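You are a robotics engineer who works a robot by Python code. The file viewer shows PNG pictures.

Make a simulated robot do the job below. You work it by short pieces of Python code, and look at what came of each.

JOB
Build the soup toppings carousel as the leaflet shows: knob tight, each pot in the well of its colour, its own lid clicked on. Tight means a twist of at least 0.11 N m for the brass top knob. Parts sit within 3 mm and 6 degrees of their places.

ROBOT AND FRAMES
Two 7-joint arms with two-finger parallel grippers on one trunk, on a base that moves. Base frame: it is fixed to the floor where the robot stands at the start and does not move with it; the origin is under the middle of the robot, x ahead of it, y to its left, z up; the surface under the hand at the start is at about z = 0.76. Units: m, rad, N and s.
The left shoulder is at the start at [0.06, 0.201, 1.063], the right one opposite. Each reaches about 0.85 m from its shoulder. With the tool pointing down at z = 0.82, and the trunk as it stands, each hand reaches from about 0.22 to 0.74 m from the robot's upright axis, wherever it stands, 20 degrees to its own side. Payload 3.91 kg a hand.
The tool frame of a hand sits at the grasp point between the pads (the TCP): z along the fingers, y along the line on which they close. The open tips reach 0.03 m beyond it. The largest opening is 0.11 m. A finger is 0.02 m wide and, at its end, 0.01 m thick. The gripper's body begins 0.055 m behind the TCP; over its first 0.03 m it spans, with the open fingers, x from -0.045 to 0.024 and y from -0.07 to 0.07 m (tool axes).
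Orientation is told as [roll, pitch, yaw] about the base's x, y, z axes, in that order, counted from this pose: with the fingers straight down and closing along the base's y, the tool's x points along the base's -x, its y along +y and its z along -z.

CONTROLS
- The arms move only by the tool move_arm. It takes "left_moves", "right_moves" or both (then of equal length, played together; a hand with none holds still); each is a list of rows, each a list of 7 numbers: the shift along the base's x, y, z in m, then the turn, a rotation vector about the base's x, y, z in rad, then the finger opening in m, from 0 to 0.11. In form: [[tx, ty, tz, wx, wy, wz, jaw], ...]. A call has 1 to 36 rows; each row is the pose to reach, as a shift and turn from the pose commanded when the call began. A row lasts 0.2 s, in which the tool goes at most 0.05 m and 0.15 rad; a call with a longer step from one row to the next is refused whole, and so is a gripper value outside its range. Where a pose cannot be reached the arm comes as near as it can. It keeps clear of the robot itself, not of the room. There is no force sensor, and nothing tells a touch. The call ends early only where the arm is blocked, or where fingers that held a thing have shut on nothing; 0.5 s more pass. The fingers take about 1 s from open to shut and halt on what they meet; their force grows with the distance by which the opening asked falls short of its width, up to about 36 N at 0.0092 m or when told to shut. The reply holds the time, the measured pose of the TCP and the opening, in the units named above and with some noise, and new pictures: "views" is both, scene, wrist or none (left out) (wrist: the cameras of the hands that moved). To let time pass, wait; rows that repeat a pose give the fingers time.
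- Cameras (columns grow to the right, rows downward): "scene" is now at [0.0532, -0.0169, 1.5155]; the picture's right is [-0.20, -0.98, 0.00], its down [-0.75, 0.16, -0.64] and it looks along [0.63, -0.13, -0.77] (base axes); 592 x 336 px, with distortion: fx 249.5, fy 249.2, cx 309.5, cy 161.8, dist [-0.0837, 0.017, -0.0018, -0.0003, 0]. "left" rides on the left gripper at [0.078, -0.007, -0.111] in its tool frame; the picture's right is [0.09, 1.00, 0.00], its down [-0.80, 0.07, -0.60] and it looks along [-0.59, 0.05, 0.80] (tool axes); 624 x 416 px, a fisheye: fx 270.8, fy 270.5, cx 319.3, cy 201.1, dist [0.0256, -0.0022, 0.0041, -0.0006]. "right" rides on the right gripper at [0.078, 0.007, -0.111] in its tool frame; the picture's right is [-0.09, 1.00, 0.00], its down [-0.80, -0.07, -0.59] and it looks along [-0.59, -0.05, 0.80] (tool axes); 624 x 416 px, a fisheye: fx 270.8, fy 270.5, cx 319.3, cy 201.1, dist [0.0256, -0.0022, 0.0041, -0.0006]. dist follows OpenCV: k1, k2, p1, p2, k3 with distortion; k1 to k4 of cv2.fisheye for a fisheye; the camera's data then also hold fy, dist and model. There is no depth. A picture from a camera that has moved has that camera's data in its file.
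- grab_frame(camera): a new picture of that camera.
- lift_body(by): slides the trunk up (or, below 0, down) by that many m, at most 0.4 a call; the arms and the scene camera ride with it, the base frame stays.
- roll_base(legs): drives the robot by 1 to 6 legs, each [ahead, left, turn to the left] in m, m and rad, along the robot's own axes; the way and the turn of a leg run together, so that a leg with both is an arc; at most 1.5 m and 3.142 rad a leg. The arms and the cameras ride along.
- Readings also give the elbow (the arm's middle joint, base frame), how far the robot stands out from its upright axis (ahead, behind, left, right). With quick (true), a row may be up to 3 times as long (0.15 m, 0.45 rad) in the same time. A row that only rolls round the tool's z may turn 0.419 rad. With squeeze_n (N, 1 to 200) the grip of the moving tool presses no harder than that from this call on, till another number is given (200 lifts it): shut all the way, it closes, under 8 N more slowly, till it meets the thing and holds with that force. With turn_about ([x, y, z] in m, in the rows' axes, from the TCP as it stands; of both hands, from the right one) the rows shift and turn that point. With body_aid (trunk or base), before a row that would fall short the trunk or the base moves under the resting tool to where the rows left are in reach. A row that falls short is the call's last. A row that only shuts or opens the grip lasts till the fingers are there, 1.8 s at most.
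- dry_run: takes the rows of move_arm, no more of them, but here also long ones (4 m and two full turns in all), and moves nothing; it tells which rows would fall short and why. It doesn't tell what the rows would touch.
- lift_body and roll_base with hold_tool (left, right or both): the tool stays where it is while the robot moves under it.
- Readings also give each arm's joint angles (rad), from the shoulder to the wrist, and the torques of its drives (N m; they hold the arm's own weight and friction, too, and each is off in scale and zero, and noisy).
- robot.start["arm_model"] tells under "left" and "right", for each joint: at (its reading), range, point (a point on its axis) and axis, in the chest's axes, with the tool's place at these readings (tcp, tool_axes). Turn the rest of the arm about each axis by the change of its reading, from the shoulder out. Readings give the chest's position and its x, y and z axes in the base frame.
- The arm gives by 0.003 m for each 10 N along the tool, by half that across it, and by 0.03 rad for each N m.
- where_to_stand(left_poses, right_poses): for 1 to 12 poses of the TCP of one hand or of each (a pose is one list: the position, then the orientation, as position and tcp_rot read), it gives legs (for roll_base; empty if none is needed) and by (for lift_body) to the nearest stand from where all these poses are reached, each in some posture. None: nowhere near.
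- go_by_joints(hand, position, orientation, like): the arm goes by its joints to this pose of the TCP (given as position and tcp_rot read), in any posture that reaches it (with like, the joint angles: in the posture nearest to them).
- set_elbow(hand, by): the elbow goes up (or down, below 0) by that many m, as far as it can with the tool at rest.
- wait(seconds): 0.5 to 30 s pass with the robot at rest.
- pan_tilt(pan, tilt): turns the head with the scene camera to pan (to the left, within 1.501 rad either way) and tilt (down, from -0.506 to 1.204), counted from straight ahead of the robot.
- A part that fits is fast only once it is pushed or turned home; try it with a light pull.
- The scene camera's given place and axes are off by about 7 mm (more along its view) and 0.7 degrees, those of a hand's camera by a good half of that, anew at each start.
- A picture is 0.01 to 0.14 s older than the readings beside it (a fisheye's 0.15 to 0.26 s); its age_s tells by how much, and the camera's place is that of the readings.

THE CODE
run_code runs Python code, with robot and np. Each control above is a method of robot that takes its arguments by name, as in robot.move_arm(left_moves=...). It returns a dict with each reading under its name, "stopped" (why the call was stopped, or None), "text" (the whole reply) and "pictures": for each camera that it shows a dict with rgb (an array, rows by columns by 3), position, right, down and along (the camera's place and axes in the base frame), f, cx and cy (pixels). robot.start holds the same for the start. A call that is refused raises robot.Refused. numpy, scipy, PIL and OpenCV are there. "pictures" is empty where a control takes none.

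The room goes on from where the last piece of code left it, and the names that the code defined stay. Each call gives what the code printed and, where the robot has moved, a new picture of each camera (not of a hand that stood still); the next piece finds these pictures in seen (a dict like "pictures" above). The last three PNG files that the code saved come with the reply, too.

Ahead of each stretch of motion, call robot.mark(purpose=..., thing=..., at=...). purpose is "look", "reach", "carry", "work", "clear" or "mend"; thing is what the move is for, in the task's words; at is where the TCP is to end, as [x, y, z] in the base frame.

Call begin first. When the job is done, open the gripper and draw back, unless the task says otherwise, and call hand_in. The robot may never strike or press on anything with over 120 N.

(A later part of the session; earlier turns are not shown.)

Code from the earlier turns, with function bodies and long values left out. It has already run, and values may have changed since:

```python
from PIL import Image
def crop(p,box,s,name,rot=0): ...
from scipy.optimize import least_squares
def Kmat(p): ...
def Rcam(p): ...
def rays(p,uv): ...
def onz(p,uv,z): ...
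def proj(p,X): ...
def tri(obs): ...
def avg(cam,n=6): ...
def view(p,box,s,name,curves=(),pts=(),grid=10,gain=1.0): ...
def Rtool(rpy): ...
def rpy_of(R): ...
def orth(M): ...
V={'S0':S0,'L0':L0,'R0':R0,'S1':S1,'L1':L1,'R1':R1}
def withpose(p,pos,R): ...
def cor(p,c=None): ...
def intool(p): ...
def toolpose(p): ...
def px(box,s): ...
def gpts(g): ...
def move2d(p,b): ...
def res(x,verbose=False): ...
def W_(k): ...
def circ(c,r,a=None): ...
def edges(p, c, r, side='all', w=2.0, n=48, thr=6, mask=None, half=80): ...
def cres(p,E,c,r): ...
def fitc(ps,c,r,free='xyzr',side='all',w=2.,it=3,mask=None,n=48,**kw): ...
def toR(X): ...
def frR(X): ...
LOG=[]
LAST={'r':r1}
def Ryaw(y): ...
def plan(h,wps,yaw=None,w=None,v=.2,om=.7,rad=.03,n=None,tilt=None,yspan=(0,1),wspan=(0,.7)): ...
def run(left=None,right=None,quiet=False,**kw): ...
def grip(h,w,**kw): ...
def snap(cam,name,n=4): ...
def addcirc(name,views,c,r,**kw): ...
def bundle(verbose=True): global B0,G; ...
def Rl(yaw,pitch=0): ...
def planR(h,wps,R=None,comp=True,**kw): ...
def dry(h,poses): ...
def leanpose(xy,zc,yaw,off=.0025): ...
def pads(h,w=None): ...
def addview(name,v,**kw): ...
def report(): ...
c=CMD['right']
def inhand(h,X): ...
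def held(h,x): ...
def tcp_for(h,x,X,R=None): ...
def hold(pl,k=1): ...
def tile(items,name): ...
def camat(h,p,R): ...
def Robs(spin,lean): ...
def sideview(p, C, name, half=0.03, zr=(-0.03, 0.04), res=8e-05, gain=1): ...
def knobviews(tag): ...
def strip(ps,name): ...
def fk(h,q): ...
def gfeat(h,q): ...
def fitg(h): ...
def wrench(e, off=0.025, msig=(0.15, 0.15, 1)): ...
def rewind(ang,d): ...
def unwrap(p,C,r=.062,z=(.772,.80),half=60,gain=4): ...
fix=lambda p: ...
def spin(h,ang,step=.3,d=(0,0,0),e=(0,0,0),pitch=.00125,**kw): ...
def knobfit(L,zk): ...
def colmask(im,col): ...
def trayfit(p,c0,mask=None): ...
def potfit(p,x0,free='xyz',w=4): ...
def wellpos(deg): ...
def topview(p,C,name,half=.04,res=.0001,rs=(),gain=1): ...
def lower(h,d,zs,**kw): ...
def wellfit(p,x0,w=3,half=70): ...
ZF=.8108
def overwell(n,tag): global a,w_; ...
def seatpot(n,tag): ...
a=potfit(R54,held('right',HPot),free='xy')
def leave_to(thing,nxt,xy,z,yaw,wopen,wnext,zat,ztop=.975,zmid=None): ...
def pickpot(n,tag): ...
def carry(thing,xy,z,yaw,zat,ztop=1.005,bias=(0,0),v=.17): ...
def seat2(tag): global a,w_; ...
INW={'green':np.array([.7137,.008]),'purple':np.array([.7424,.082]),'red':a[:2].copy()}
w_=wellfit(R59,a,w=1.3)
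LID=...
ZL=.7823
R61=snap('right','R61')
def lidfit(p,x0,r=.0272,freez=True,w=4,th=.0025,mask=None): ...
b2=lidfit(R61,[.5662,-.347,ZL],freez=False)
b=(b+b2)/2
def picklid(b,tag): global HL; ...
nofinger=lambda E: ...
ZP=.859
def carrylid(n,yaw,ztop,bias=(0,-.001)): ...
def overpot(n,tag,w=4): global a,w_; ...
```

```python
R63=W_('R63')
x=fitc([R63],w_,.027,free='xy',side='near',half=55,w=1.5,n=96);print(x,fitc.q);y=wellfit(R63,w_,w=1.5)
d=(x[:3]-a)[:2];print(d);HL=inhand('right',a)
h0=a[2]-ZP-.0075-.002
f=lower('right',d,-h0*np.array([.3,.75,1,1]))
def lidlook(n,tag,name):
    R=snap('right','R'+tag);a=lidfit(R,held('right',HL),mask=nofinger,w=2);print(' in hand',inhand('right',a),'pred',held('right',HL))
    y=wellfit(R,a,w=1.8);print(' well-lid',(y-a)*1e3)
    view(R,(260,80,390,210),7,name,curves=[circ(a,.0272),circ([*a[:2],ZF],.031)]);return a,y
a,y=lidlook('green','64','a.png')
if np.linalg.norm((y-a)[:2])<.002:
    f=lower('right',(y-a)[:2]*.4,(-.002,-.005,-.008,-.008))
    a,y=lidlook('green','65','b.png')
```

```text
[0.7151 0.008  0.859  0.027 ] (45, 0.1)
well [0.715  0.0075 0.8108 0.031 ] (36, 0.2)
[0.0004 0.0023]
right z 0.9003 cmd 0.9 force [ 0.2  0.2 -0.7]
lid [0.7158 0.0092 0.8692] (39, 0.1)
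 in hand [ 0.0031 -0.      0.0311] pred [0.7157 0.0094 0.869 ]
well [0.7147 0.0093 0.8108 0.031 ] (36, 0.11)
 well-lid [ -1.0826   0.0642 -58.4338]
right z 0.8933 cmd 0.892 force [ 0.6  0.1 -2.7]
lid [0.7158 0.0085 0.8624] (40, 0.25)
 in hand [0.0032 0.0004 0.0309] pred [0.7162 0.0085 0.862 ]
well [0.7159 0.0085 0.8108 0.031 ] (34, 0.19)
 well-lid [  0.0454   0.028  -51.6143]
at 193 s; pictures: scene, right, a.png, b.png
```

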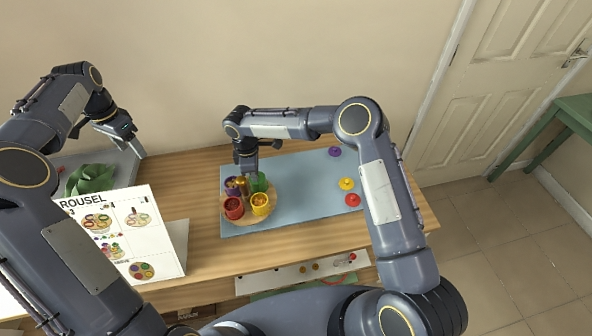

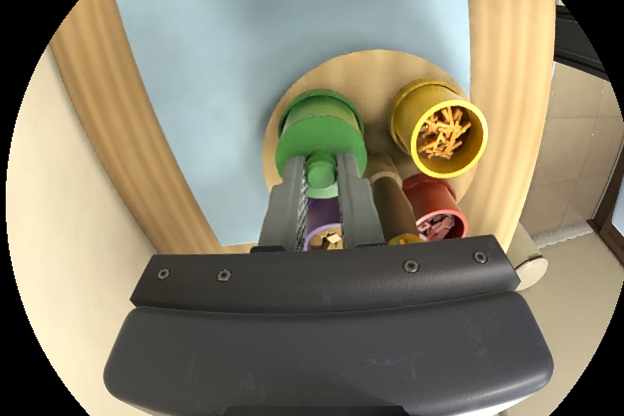

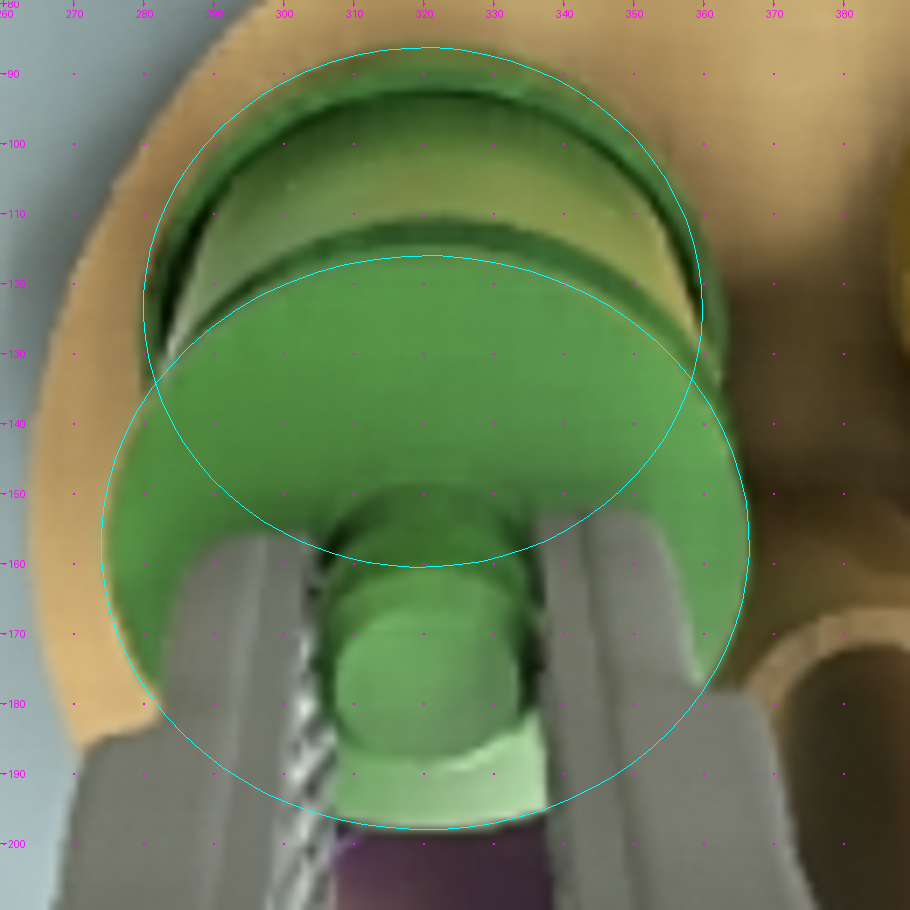

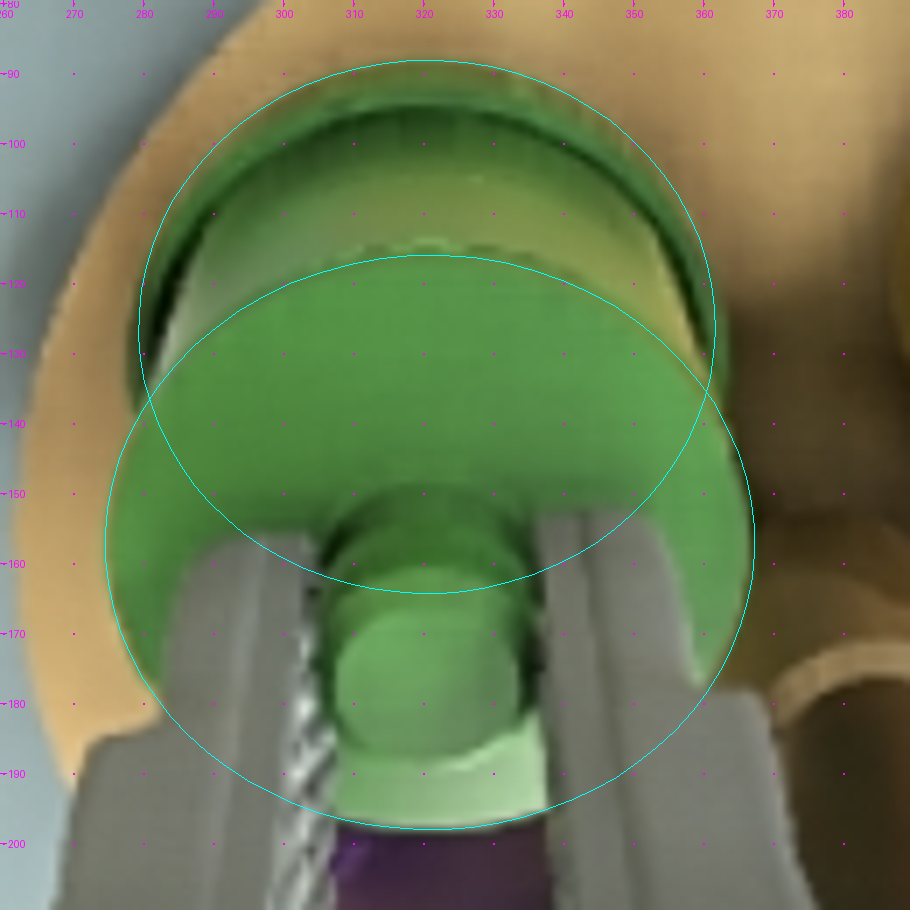

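```python
robot.mark(purpose="work",thing="green lid",at=(c['mp']-[0,0,.002]).tolist())
zt=c['p'][2]
for k in range(3):
    f=lower('right',-f[:2]*.00015,(-.003,))
    print(wrench(LOG[-1],off=.035))
    if f[2]<-22: break
a,y=lidlook('green','66','a.png')
L66=snap('left','L66');view(L66,(80,110,200,230),7,'b.png')
```

```text
right z 0.8933 cmd 0.889 force [ -1.4   0.2 -10. ]
(array([ -1.5,   0.2, -10. ]), array([ 0.08,  0.  , -0.02]))
right z 0.8931 cmd 0.886 force [  1.5   1.4 -17.2]
(array([  1.6,   1.4, -17.2]), array([-0.04,  0.04, -0.01]))
right z 0.893 cmd 0.883 force [  1.6   2.6 -22. ]
(array([  1.7,   2.7, -22. ]), array([-0.08,  0.04, -0.05]))
lid [0.7166 0.0092 0.8618] (39, 0.15)
 in hand [0.0029 0.0001 0.0312] pred [0.7166 0.0092 0.8617]
well [0.7163 0.0093 0.8108 0.031 ] (33, 0.18)
 well-lid [ -0.3371   0.0811 -51.0373]
at 194 s; pictures: scene, a.png, b.png
```

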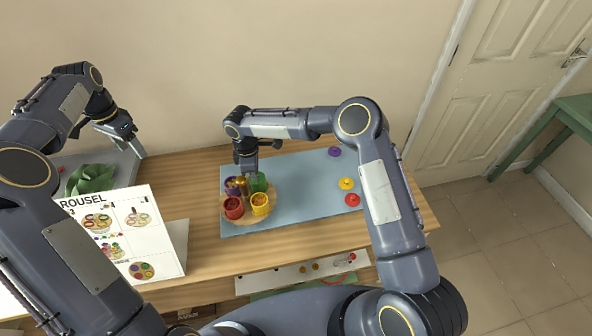

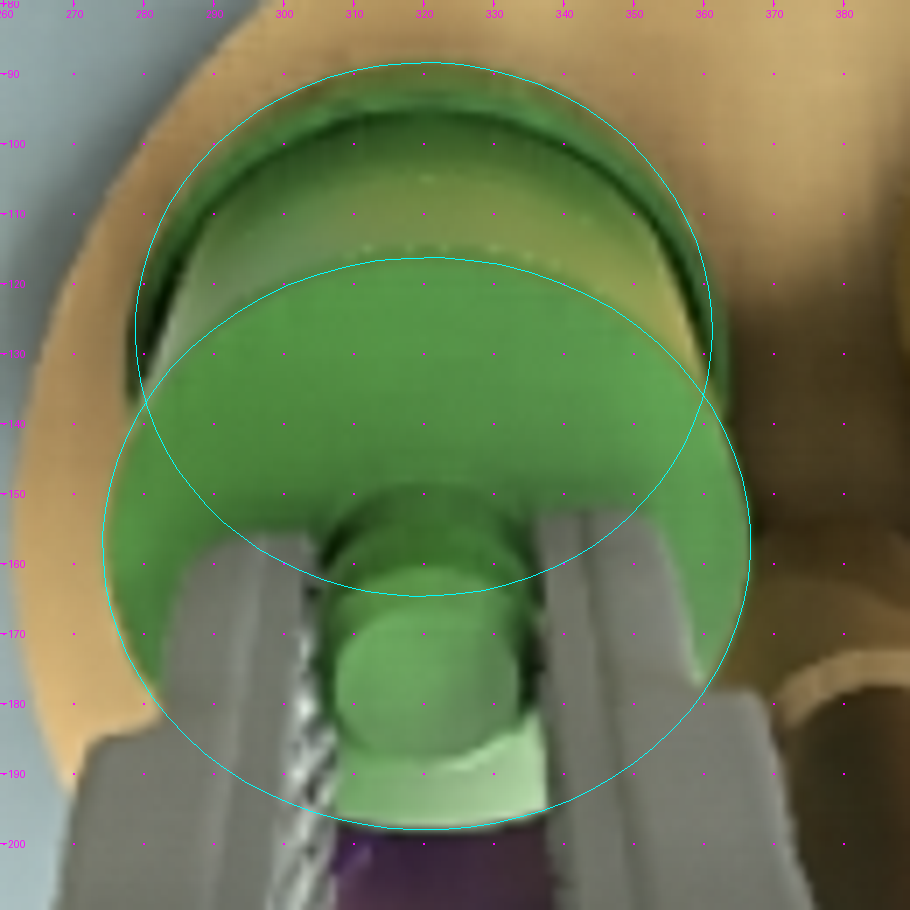

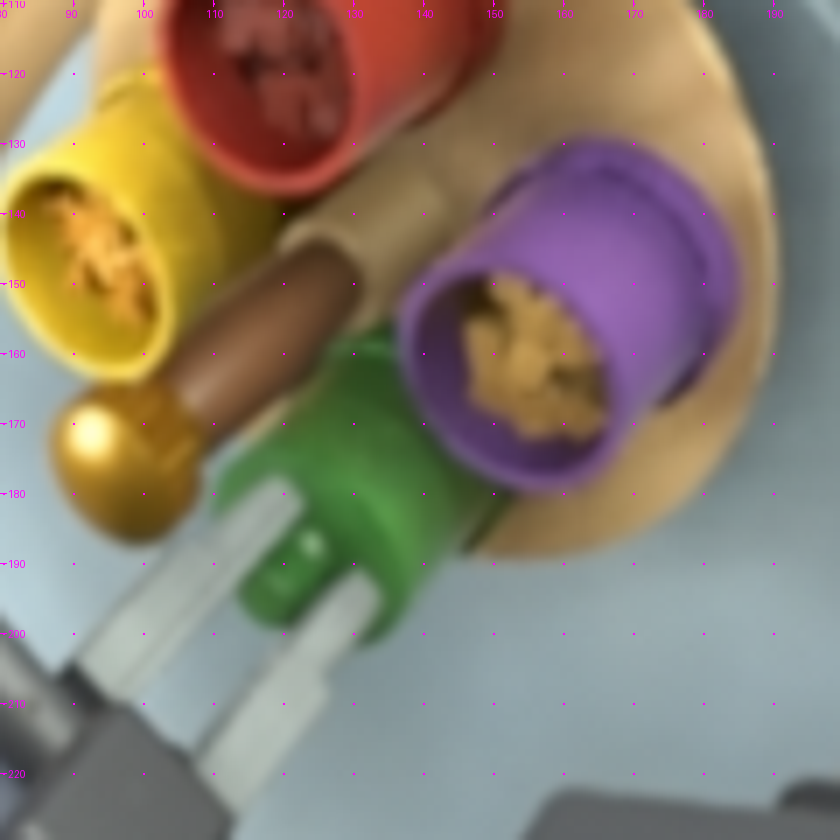

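```python
f=lower('right',(0,0),(.005,.011,.0155,.0155))
a,y=lidlook('green','67','a.png')
L67=snap('left','L67');view(L67,(80,110,200,230),7,'b.png')
```

```text
right z 0.9001 cmd 0.8985 force [0.1 0.1 0.8]
lid [0.7143 0.0091 0.8686] (39, 0.11)
 in hand [0.0027 0.0001 0.0315] pred [0.7143 0.0088 0.8688]
well [0.7147 0.0094 0.8108 0.031 ] (32, 0.2)
 well-lid [  0.3906   0.3425 -57.7986]
at 195 s; pictures: scene, right, a.png, b.png
```

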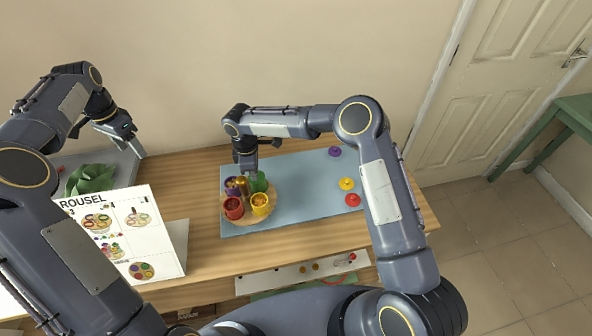

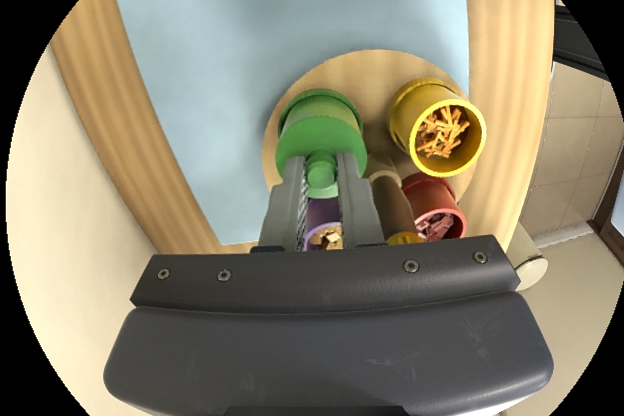

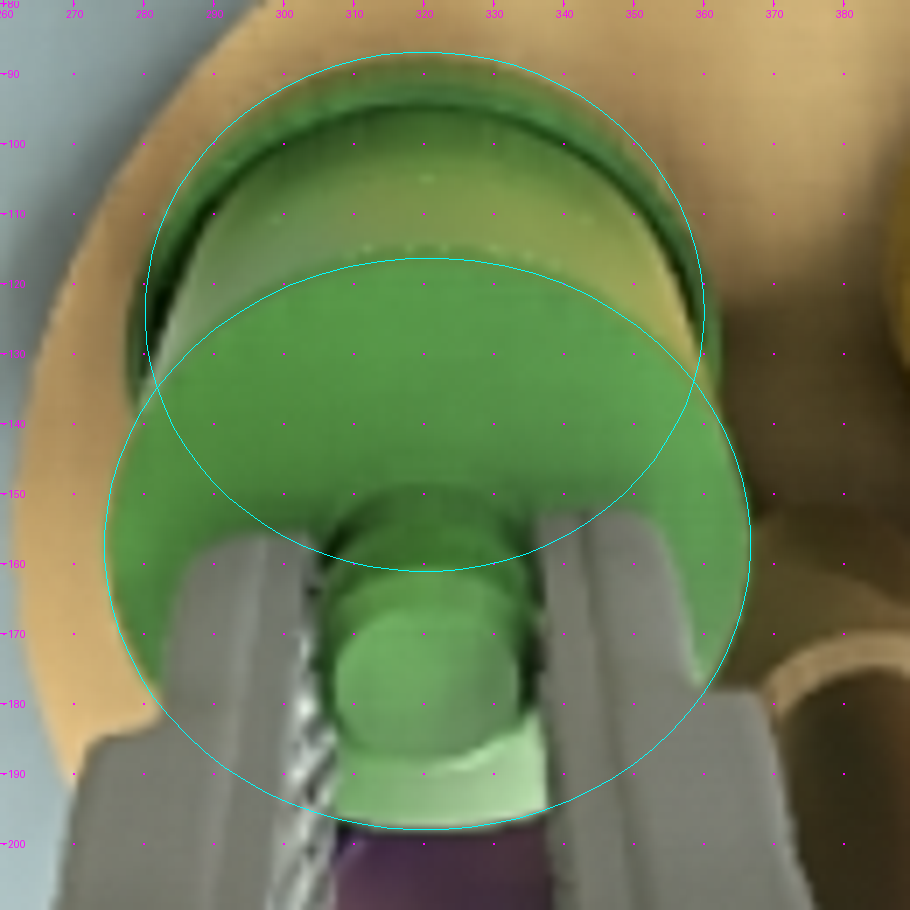

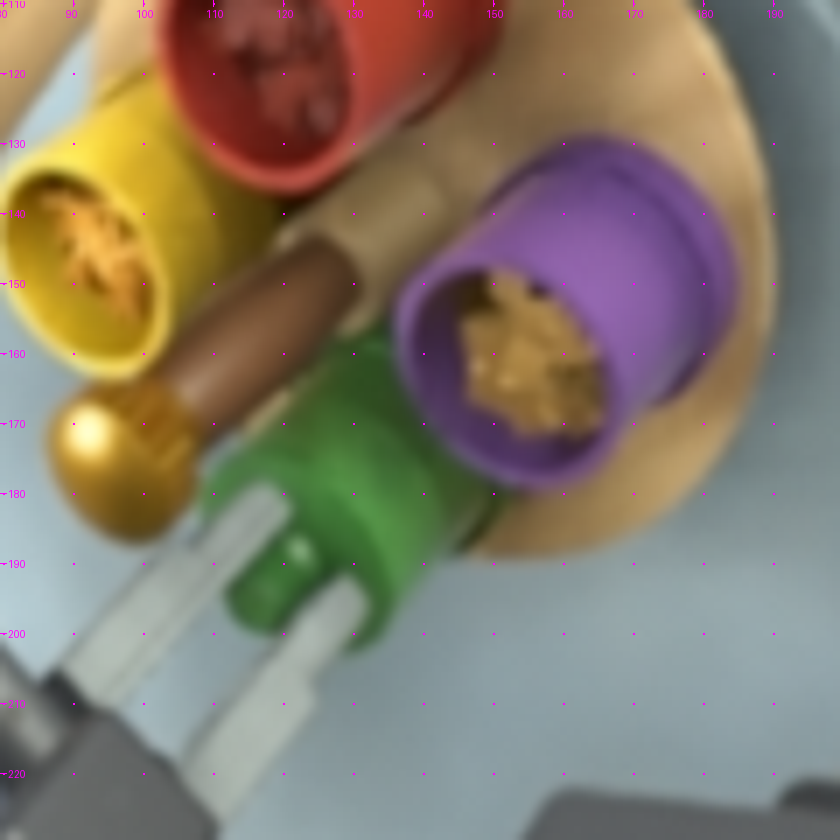

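```python
f=lower('right',(0,0),(-.004,-.0075))
def fetchlid(prev,n,yaw,tag,ztop):
    leave_to(prev+" lid",n+" lid",LID[n],.84,yaw,.033,.036,.8145,ztop=ztop)
    R=snap('right','R'+tag);b=lidfit(R,[*LID[n][:2],ZL],w=6)
    view(R,(260,90,390,210),5,'a.png',curves=[circ(b,.0272)]+pads('right'))
    assert lidfit.q[0]>45 and lidfit.q[1]<.45 and abs(b[2]-ZL)<.003
    b=b+(c['mR']@[.001,0,0]);b[2]=(b[2]+ZL)/2
    picklid(b,tag+'g')
fetchlid('green','yellow',50,'68',.955)
```

```text
right z 0.8939 cmd 0.891 force [ 0.8 -1.2 -2.8]
open 0.0329
right t 199.7 cmd [ 0.5919 -0.2708  0.8383] err mm [0.4 3.3 1. ] rot err [ 0.0014  0.0033 -0.0018] w 0.0357 
   q [0.421, 0.878, 0.466, 1.59, -0.929, 0.935, -0.333] tau [-5.91, -16.54, 3.47, -2.37, 0.05, -0.03, 0.06] chest [0.1859, 0.1279, 1.0642]
lid [ 0.5908 -0.2667  0.7826] (70, 0.31)
right t 201.0 cmd [ 0.5896 -0.2705  0.8135] err mm [-1.   2.4  0. ] rot err [ 0.0012  0.0034 -0.0005] w 0.0328 
   q [0.424, 0.918, 0.433, 1.597, -0.96, 0.883, -0.316] tau [-5.12, -16.72, 3.33, -2.51, 0.03, -0.04, -0.03] chest [0.1859, 0.128, 1.0642]
[-0.2 -0.3  0.2]
[-0.6 -0.6 -2.2] 0.0167
lid [ 0.5904 -0.2666  0.7797] (35, 0.28)
in hand [-0.0037 -0.0002  0.0344]
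at 202 s; pictures: scene, right, a.png, c.png
```

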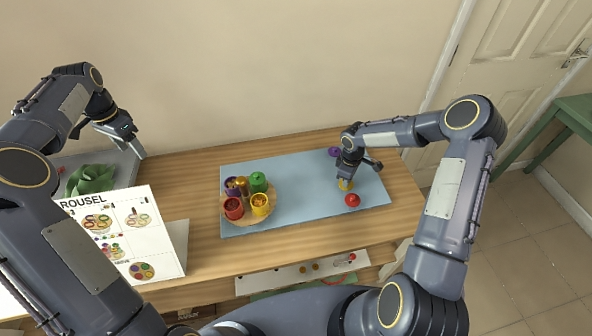

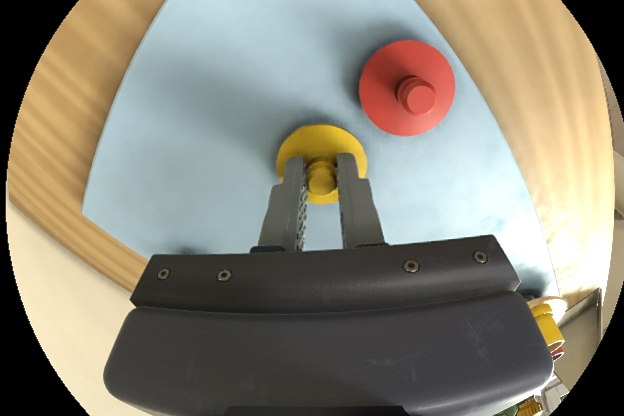

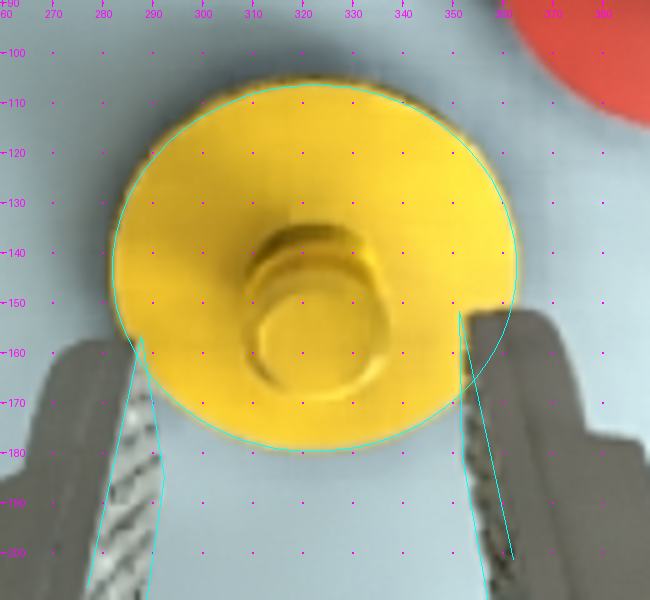

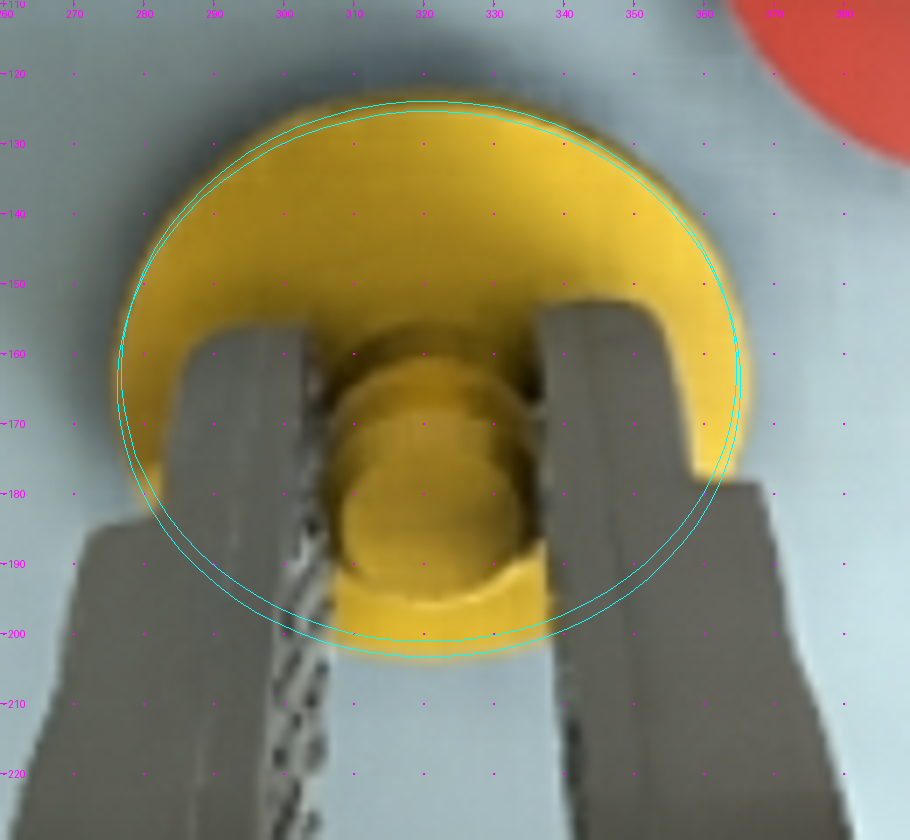

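```python
def lidinhand(R,z=.031):
    x=lidfit(R,held('right',np.array([HL[0]+(HL[2]-z)*.56,0,z])),freez=False,mask=nofinger,w=2);return inhand('right',x)
HL=lidinhand(W_('R68g'));print(HL)
def overpot(n,tag):
    global a,w_
    R=snap('right','R'+tag);print(' in hand',lidinhand(R));a=held('right',HL)
    w_=fitc([R],[*INW[n],ZP],.027,free='xy',side='near',half=55,w=3,n=96)[:3];print('rim',w_,fitc.q,'offset',(w_-a)[:2]*1e3,'height',a[2]-ZP)
    wellfit(R,w_,w=1.8)
    view(R,(260,80,390,210),8,'a.png',curves=[circ(a,.0272),circ(w_,.027),circ([*w_[:2],ZF],.031)])
    view(R,(260,80,390,210),6,'b.png',grid=0)
carrylid('yellow',30,.94)
overpot('yellow','69')
```

```text
lid [ 0.5894 -0.267   0.7831] (24, 0.12)
[-0.0026 -0.0001  0.031 ]
right t 205.8 cmd [0.6375 0.0305 0.9108] err mm [-0.8  1.3  1.9] rot err [-0.0009  0.0043  0.0005] w 0.0167 
   q [-0.267, 0.991, 0.471, 1.496, -0.787, 1.091, 0.565] tau [-5.04, -16.4, 3.49, -3.39, 0.09, -0.05, -0.05] chest [0.1834, 0.1289, 1.0637]
lid [0.6377 0.0323 0.8817] (37, 0.2)
 in hand [-0.0013  0.0003  0.031 ]
rim [0.6387 0.0343 0.859 ] (45, 0.12) offset [-0.343   2.0959] height 0.022655961633487598
well [0.6388 0.0351 0.8108 0.031 ] (34, 0.19)
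at 206 s; pictures: scene, right, a.png, b.png
```

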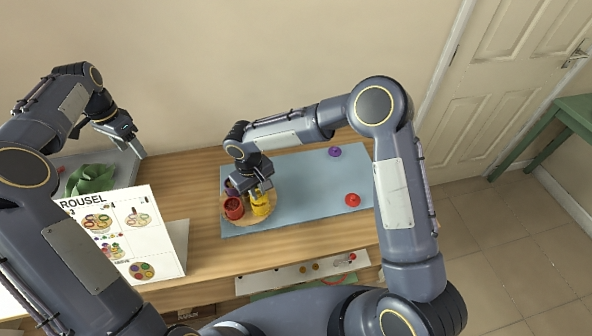

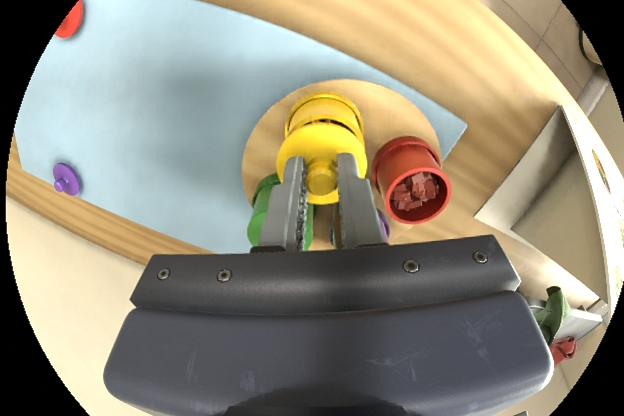

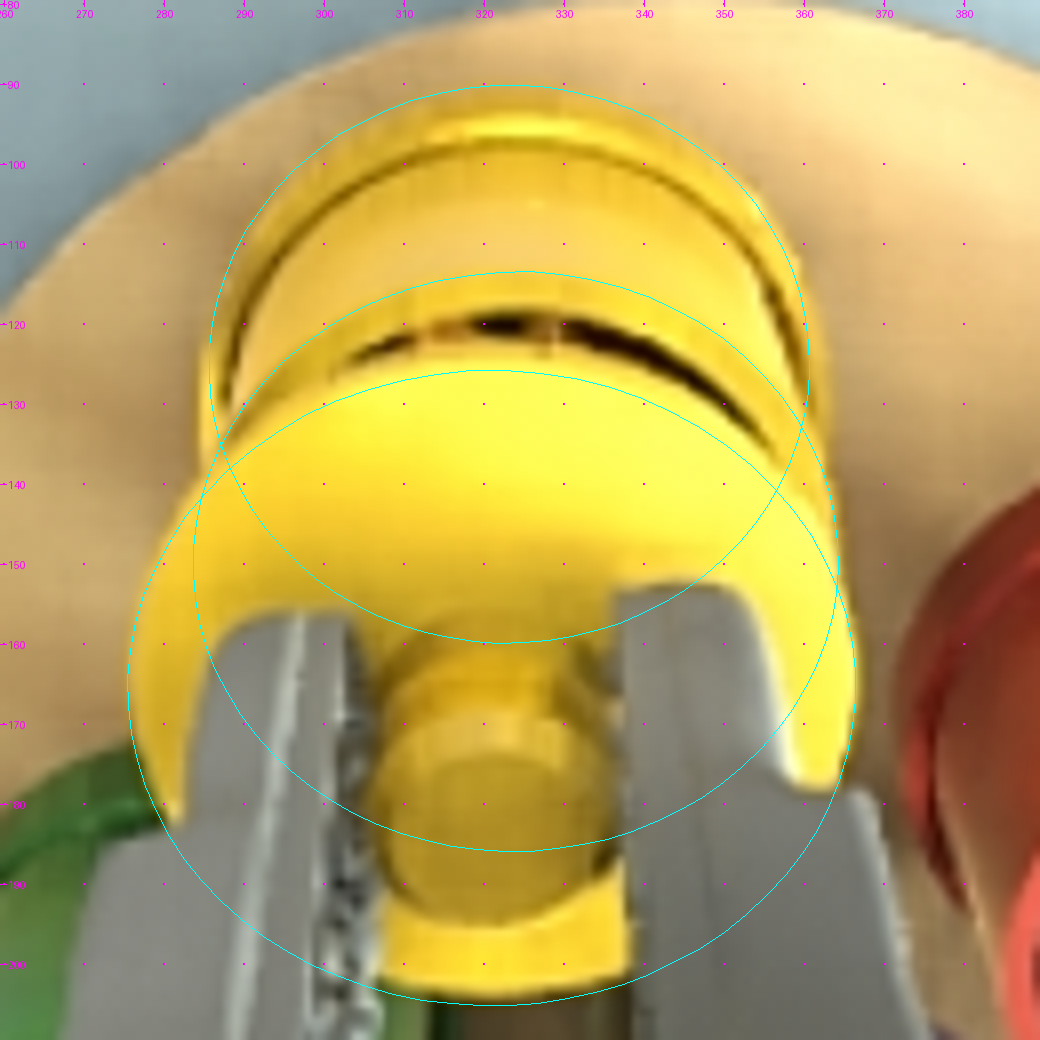

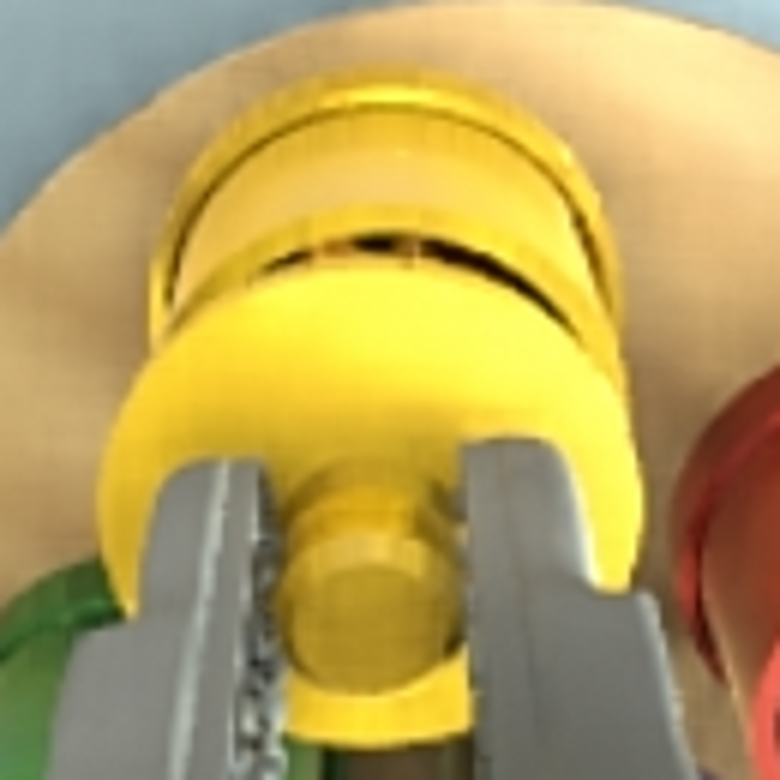

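```python
HL=np.array([-.0013,.0002,.031]);a=held('right',HL)
def multi(ps,name,box=(265,80,380,170),s=5.5):
    ims=[Image.fromarray(np.clip(p['rgb'],0,255).astype(np.uint8)).crop(box).resize((int((box[2]-box[0])*s),int((box[3]-box[1])*s)),Image.BICUBIC) for p in ps]
    w,h=ims[0].size;im=Image.new('RGB',(w*2,h*((len(ims)+1)//2)))
    for k,i in enumerate(ims): im.paste(i,(k%2*w,k//2*h))
    im.save(name)
def presslid(n,tag):
    d=(w_-a)[:2];h0=a[2]-ZP-.0075-.002;ps=[]
    dw=(wellfit(W_('R'+tag),w_,w=1.8)-w_)[:2]
    f=lower('right',d,-h0*np.array([.3,.75,1,1]))
    R=snap('right','R'+tag+'a');ps.append(R);x=held('right',HL);e=(wellfit(R,x+[*dw,0],w=1.8)-x)[:2]-dw*.5;print('left over',e*1e3,'lid z',x[2])
    if np.linalg.norm(e)>.002: multi(ps,'a.png');return
    h=x[2]-.8612
    f=lower('right',e*.5,-h*np.array([.25,.62,1]))
    ps.append(snap('right','R'+tag+'b'));print('lid z',held('right',HL)[2])
    if held('right',HL)[2]>.8655 or f[2]<-9: multi(ps,'a.png');return
    robot.mark(purpose="work",thing=n+" lid",at=(c['mp']-[0,0,.001]).tolist())
    dz=(-22-f[2])*.00045
    f=lower('right',-f[:2]*.00015,(dz*.35,dz*.7,dz,dz))
    ps.append(snap('right','R'+tag+'c'));print('lid z',held('right',HL)[2])
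    up=-f[2]*.00044+.006
    f=lower('right',(0,0),(up*.35,up*.7,up,up))
    ps.append(snap('right','R'+tag+'d'));print('lid z',held('right',HL)[2]);multi(ps,'a.png')
presslid('yellow','69')
```

```text
well [0.6388 0.0351 0.8108 0.031 ] (34, 0.19)
right z 0.8981 cmd 0.8977 force [ 0.2 -0.  -0.4]
well [0.6382 0.0358 0.8108 0.031 ] (35, 0.21)
left over [-0.4843  0.6411] lid z 0.8671274844241826
right z 0.8949 cmd 0.8917 force [ 1.2 -0.8 -3.1]
lid z 0.8638551435158499
right z 0.8928 cmd 0.8832 force [  3.    1.5 -20. ]
lid z 0.8617818947068177
right z 0.8986 cmd 0.898 force [-0.2  0.   0.1]
lid z 0.8675959317458615
at 209 s; pictures: scene, right, a.png
```

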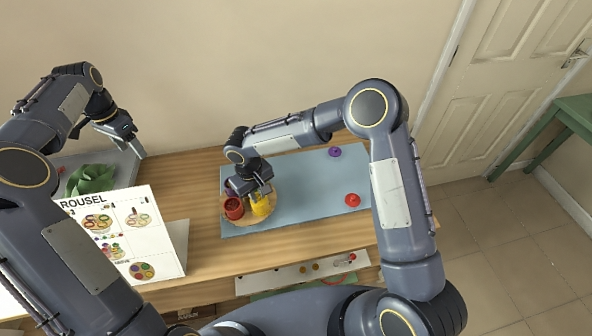

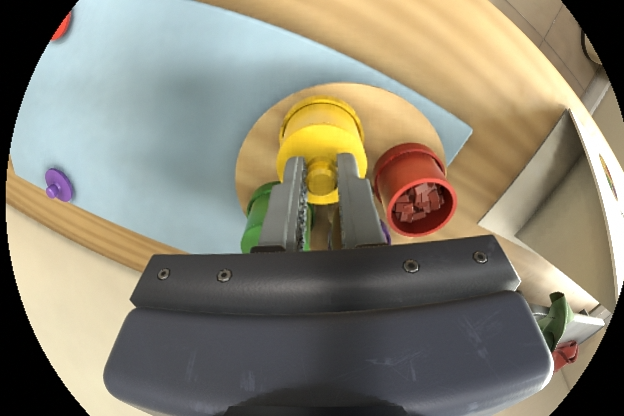

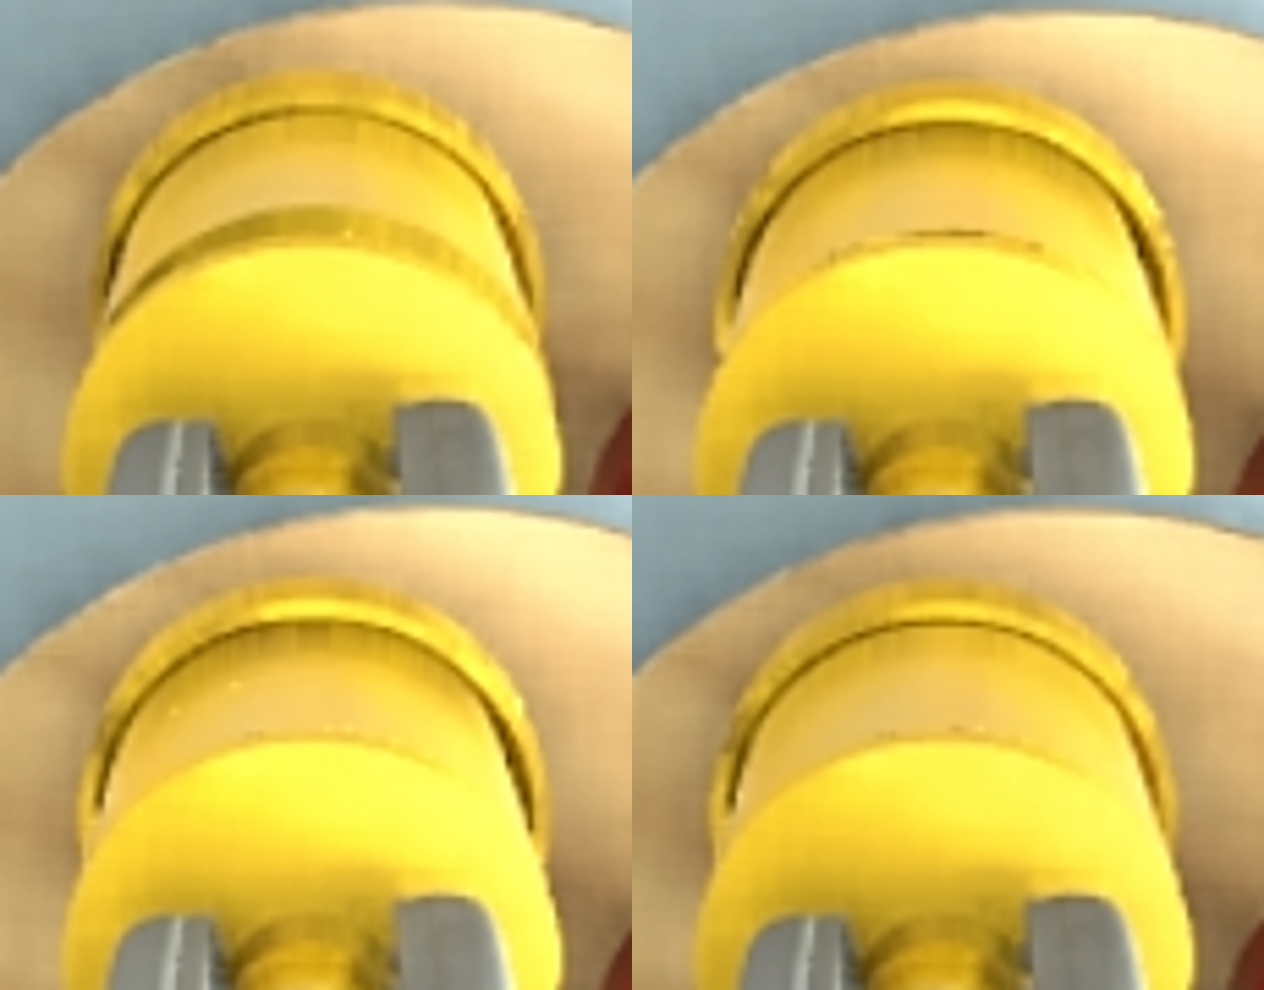

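```python
f=lower('right',(0,0),(-.004,-.0072))
fetchlid('yellow','red',-5,'70',.95)
HL=lidinhand(W_('R70g'));print(HL)
assert .015<LAST['r']['right_width']<.019
carrylid('red',-40,.985,bias=(0,-.0015))
overpot('red','71')
```

```text
right z 0.8928 cmd 0.8908 force [ 3.2  1.9 -9.4]
open 0.0325
right t 214.4 cmd [ 0.5258 -0.2513  0.838 ] err mm [ 1.2  2.8 -0. ] rot err [0.005  0.0038 0.0047] w 0.0356 
   q [0.314, 0.71, 0.234, 1.861, -0.813, 0.712, 0.607] tau [-4.56, -13.46, 1.88, -2.33, -0.08, -0.15, 0.01] chest [0.1835, 0.1283, 1.0638]
lid [ 0.5264 -0.247   0.7819] (69, 0.2)
right t 215.6 cmd [ 0.5242 -0.2494  0.8141] err mm [1.3 3.2 0.7] rot err [0.0043 0.0038 0.0046] w 0.0327 
   q [0.316, 0.764, 0.213, 1.866, -0.871, 0.661, 0.656] tau [-4.43, -14.75, 2.36, -1.8, 0.1, 0.01, -0.05] chest [0.1845, 0.1279, 1.0627]
[-0.7  0.2  0.6]
[ 0.3 -0.2 -1.5] 0.0166
lid [ 0.5323 -0.2502  0.7661] (31, 0.43)
in hand [-0.0086 -0.0008  0.05  ]
lid [ 0.5223 -0.2451  0.7851] (24, 0.47)
[0.0027 0.     0.031 ]
right t 221.2 cmd [0.6688 0.1047 0.9095] err mm [ 1.1 -1.2 -0.1] rot err [-0.0019  0.0004 -0.0005] w 0.0165 
   q [-0.524, 1.119, 0.281, 1.244, -0.593, 1.112, 1.73] tau [-4.86, -18.12, 2.27, -4.17, 0.03, -0.16, -0.04] chest [0.1849, 0.1292, 1.0629]
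lid [0.6684 0.1071 0.8784] (30, 0.55)
 in hand [0.004  0.0007 0.031 ]
rim [0.6646 0.1124 0.859 ] (40, 0.26) offset [-3.8739  6.6933] height 0.01941898889505811
well [0.6641 0.1127 0.8108 0.031 ] (18, 0.55)
at 221 s; pictures: scene, right, c.png, a.png, b.png
```

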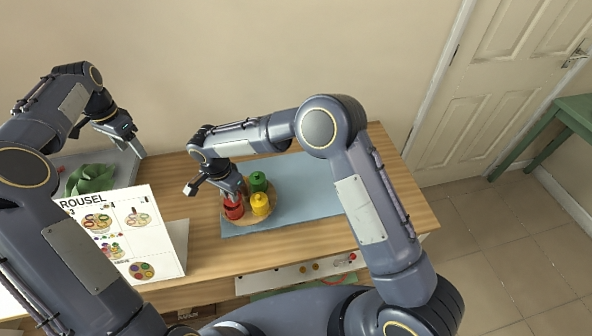

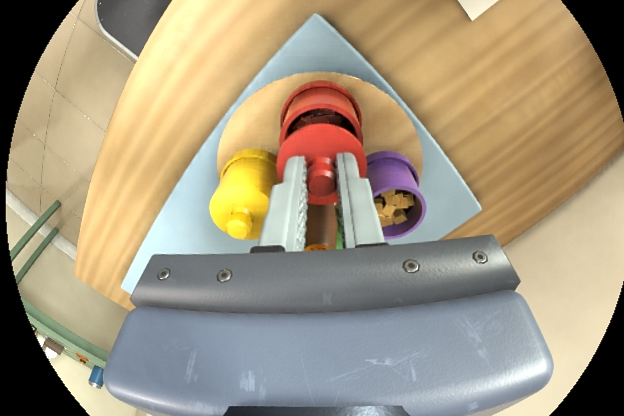

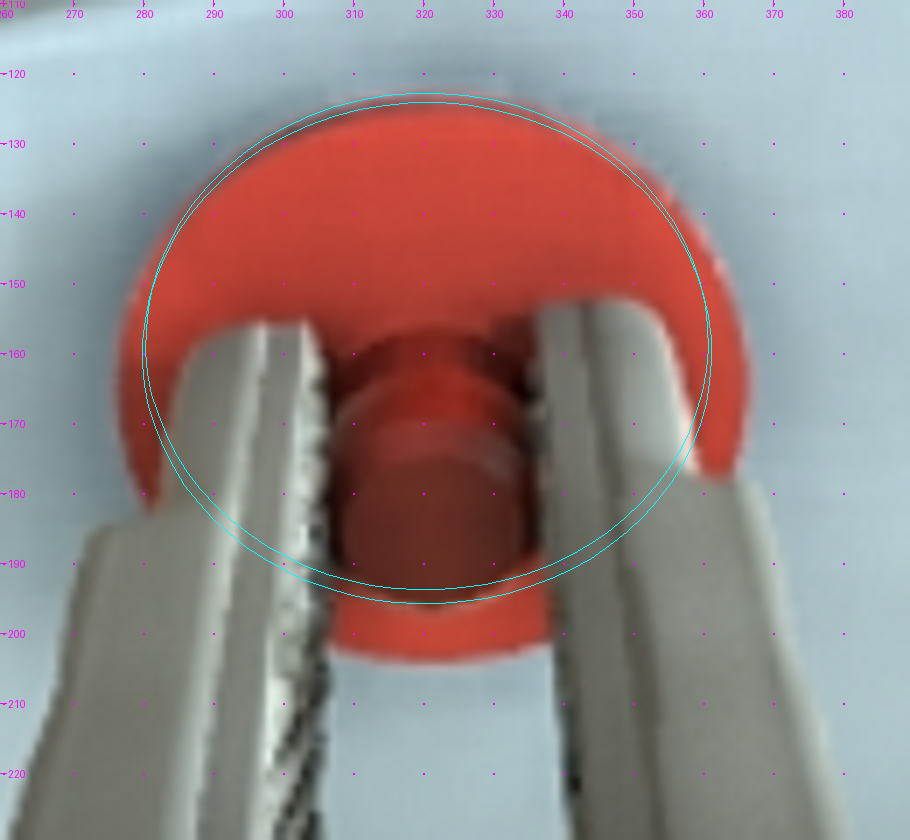

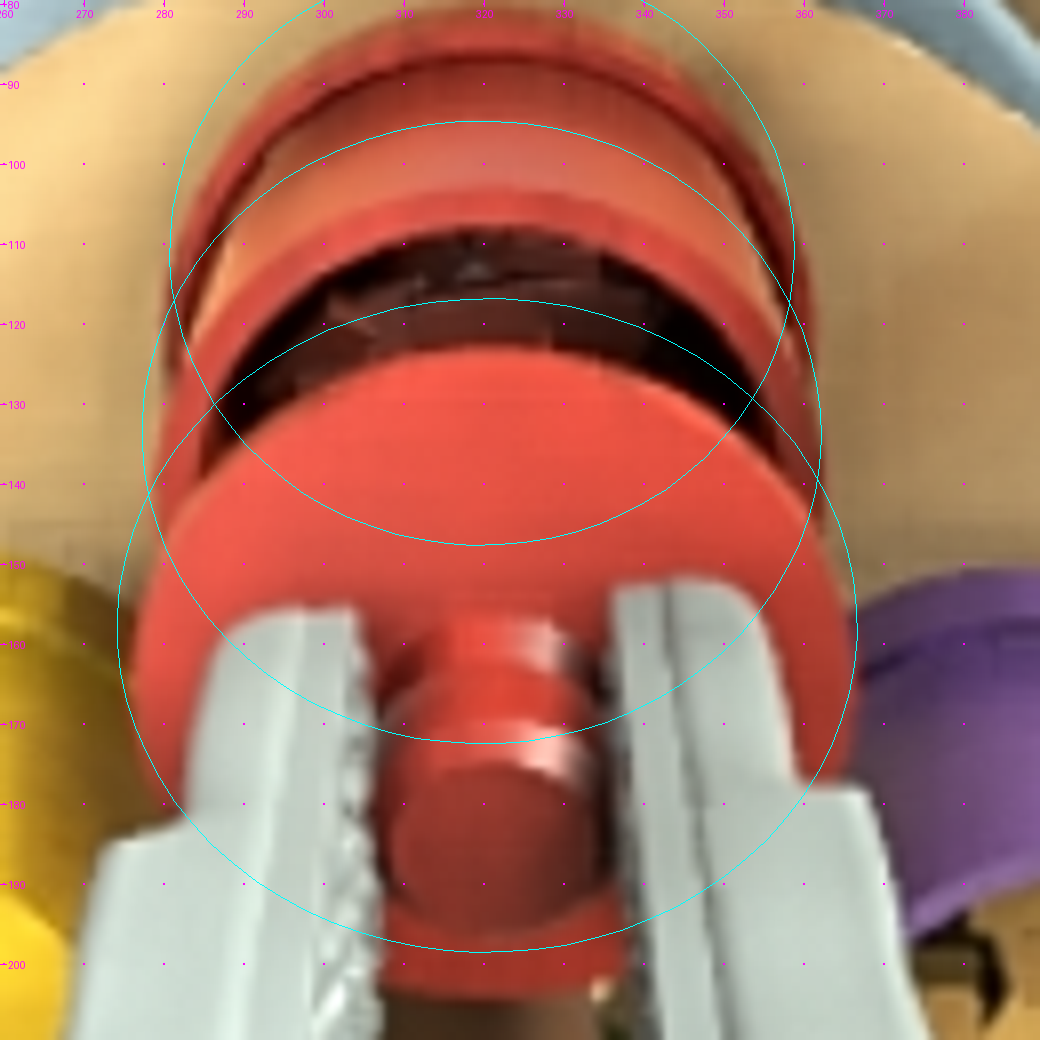

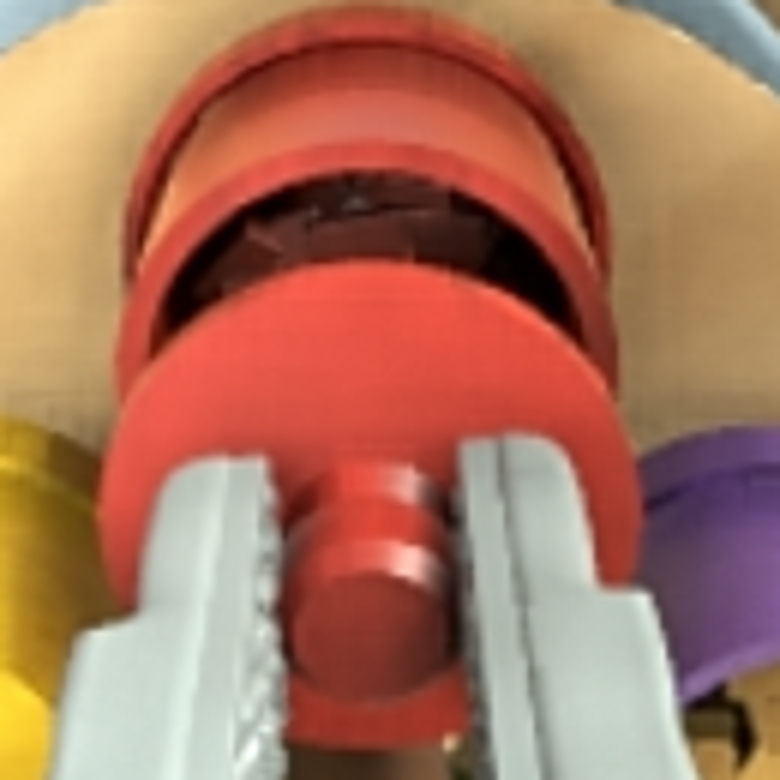

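```python
R71=W_('R71')
x=lidfit(W_('R70g'),toolpose(V['R70g'])[0]+toolpose(V['R70g'])[1]@[-.002,0,.0315],mask=nofinger,w=2);p_,R__=toolpose(V['R70g']);print(R__.T@(x-p_))
x=lidfit(R71,held('right',np.array([-.002,0,.0315])),mask=nofinger,w=2);HL=inhand('right',x);print(HL);a=x
def rimfrom(R,uv):
    e=onz(R,uv,ZP);v=e-R['position'];v[2]=0;x0=e+.0235*v/np.linalg.norm(v)
    x=fitc([R],x0,.0235,free='xy',side='near',half=60,w=2,n=96)[:3];print('rim',x,fitc.q);return x
w_=rimfrom(R71,(321,107.8));print(fitc([R71],w_,.027,free='xy',side='near',half=55,w=1.5,n=96),fitc.q);wellfit(R71,w_,w=1.8);print((w_-a)*1e3)
view(R71,(260,70,390,210),7,'a.png',curves=[circ(a,.0272),circ(w_,.0235),circ([*w_[:2],ZF],.031)])
```

```text
lid [ 0.5271 -0.2471  0.7839] (37, 0.31)
[-0.0026  0.      0.0322]
lid [0.6709 0.1019 0.8785] (37, 0.2)
[-0.0019  0.0001  0.0309]
rim [0.6674 0.1083 0.859 ] (48, 0.1)
[0.6675 0.1081 0.859  0.027 ] (45, 0.1)
well [0.6672 0.1087 0.8108 0.031 ] (35, 0.19)
[ -3.5223   6.4472 -19.4832]
at 221 s; pictures: a.png
```

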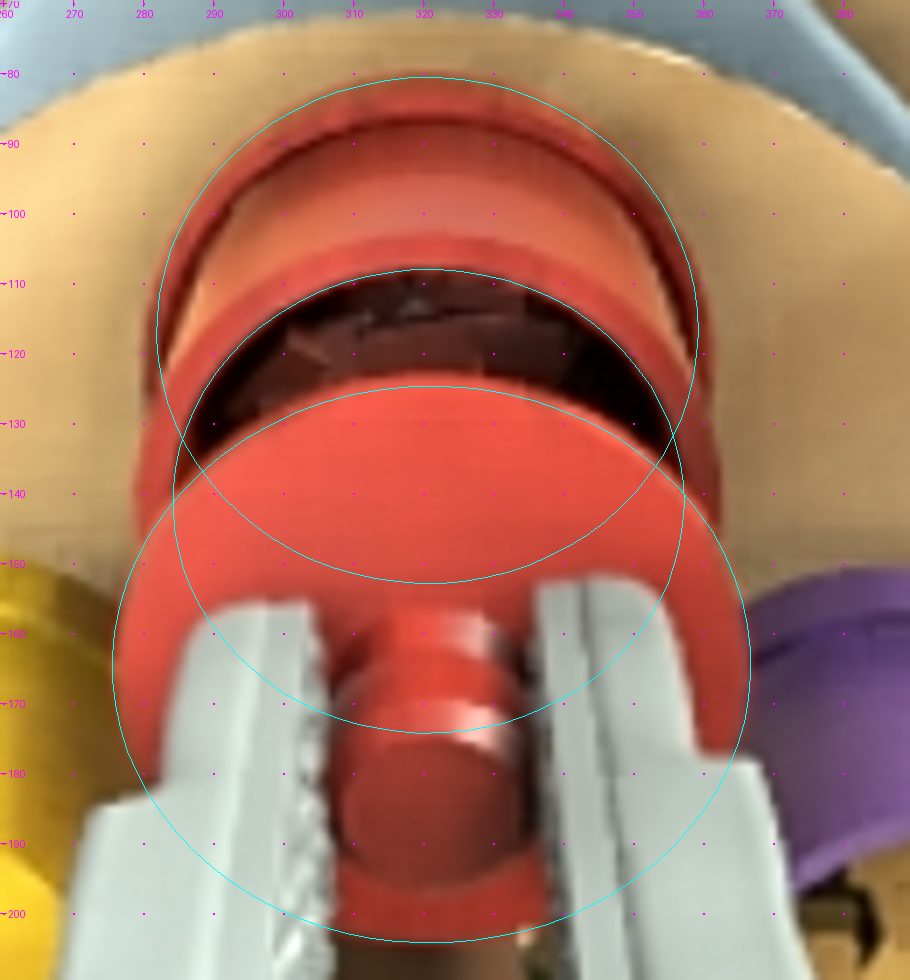

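```python
presslid('red','71')
```

```text
well [0.6672 0.1087 0.8108 0.031 ] (35, 0.19)
right z 0.9003 cmd 0.8995 force [ 0.1  0.2 -0.2]
well [0.6671 0.1128 0.8108 0.031 ] (33, 0.11)
left over [-0.2034  1.3798] lid z 0.8693093329956304
right z 0.8936 cmd 0.8914 force [ 0.2  0.5 -3. ]
lid z 0.8626292809489139
right z 0.8933 cmd 0.8829 force [  2.7   2.4 -22.1]
lid z 0.8624215209247724
right z 0.8979 cmd 0.8986 force [-0.1  0.4  1.8]
lid z 0.8669270193264954
at 225 s; pictures: scene, right, a.png
```

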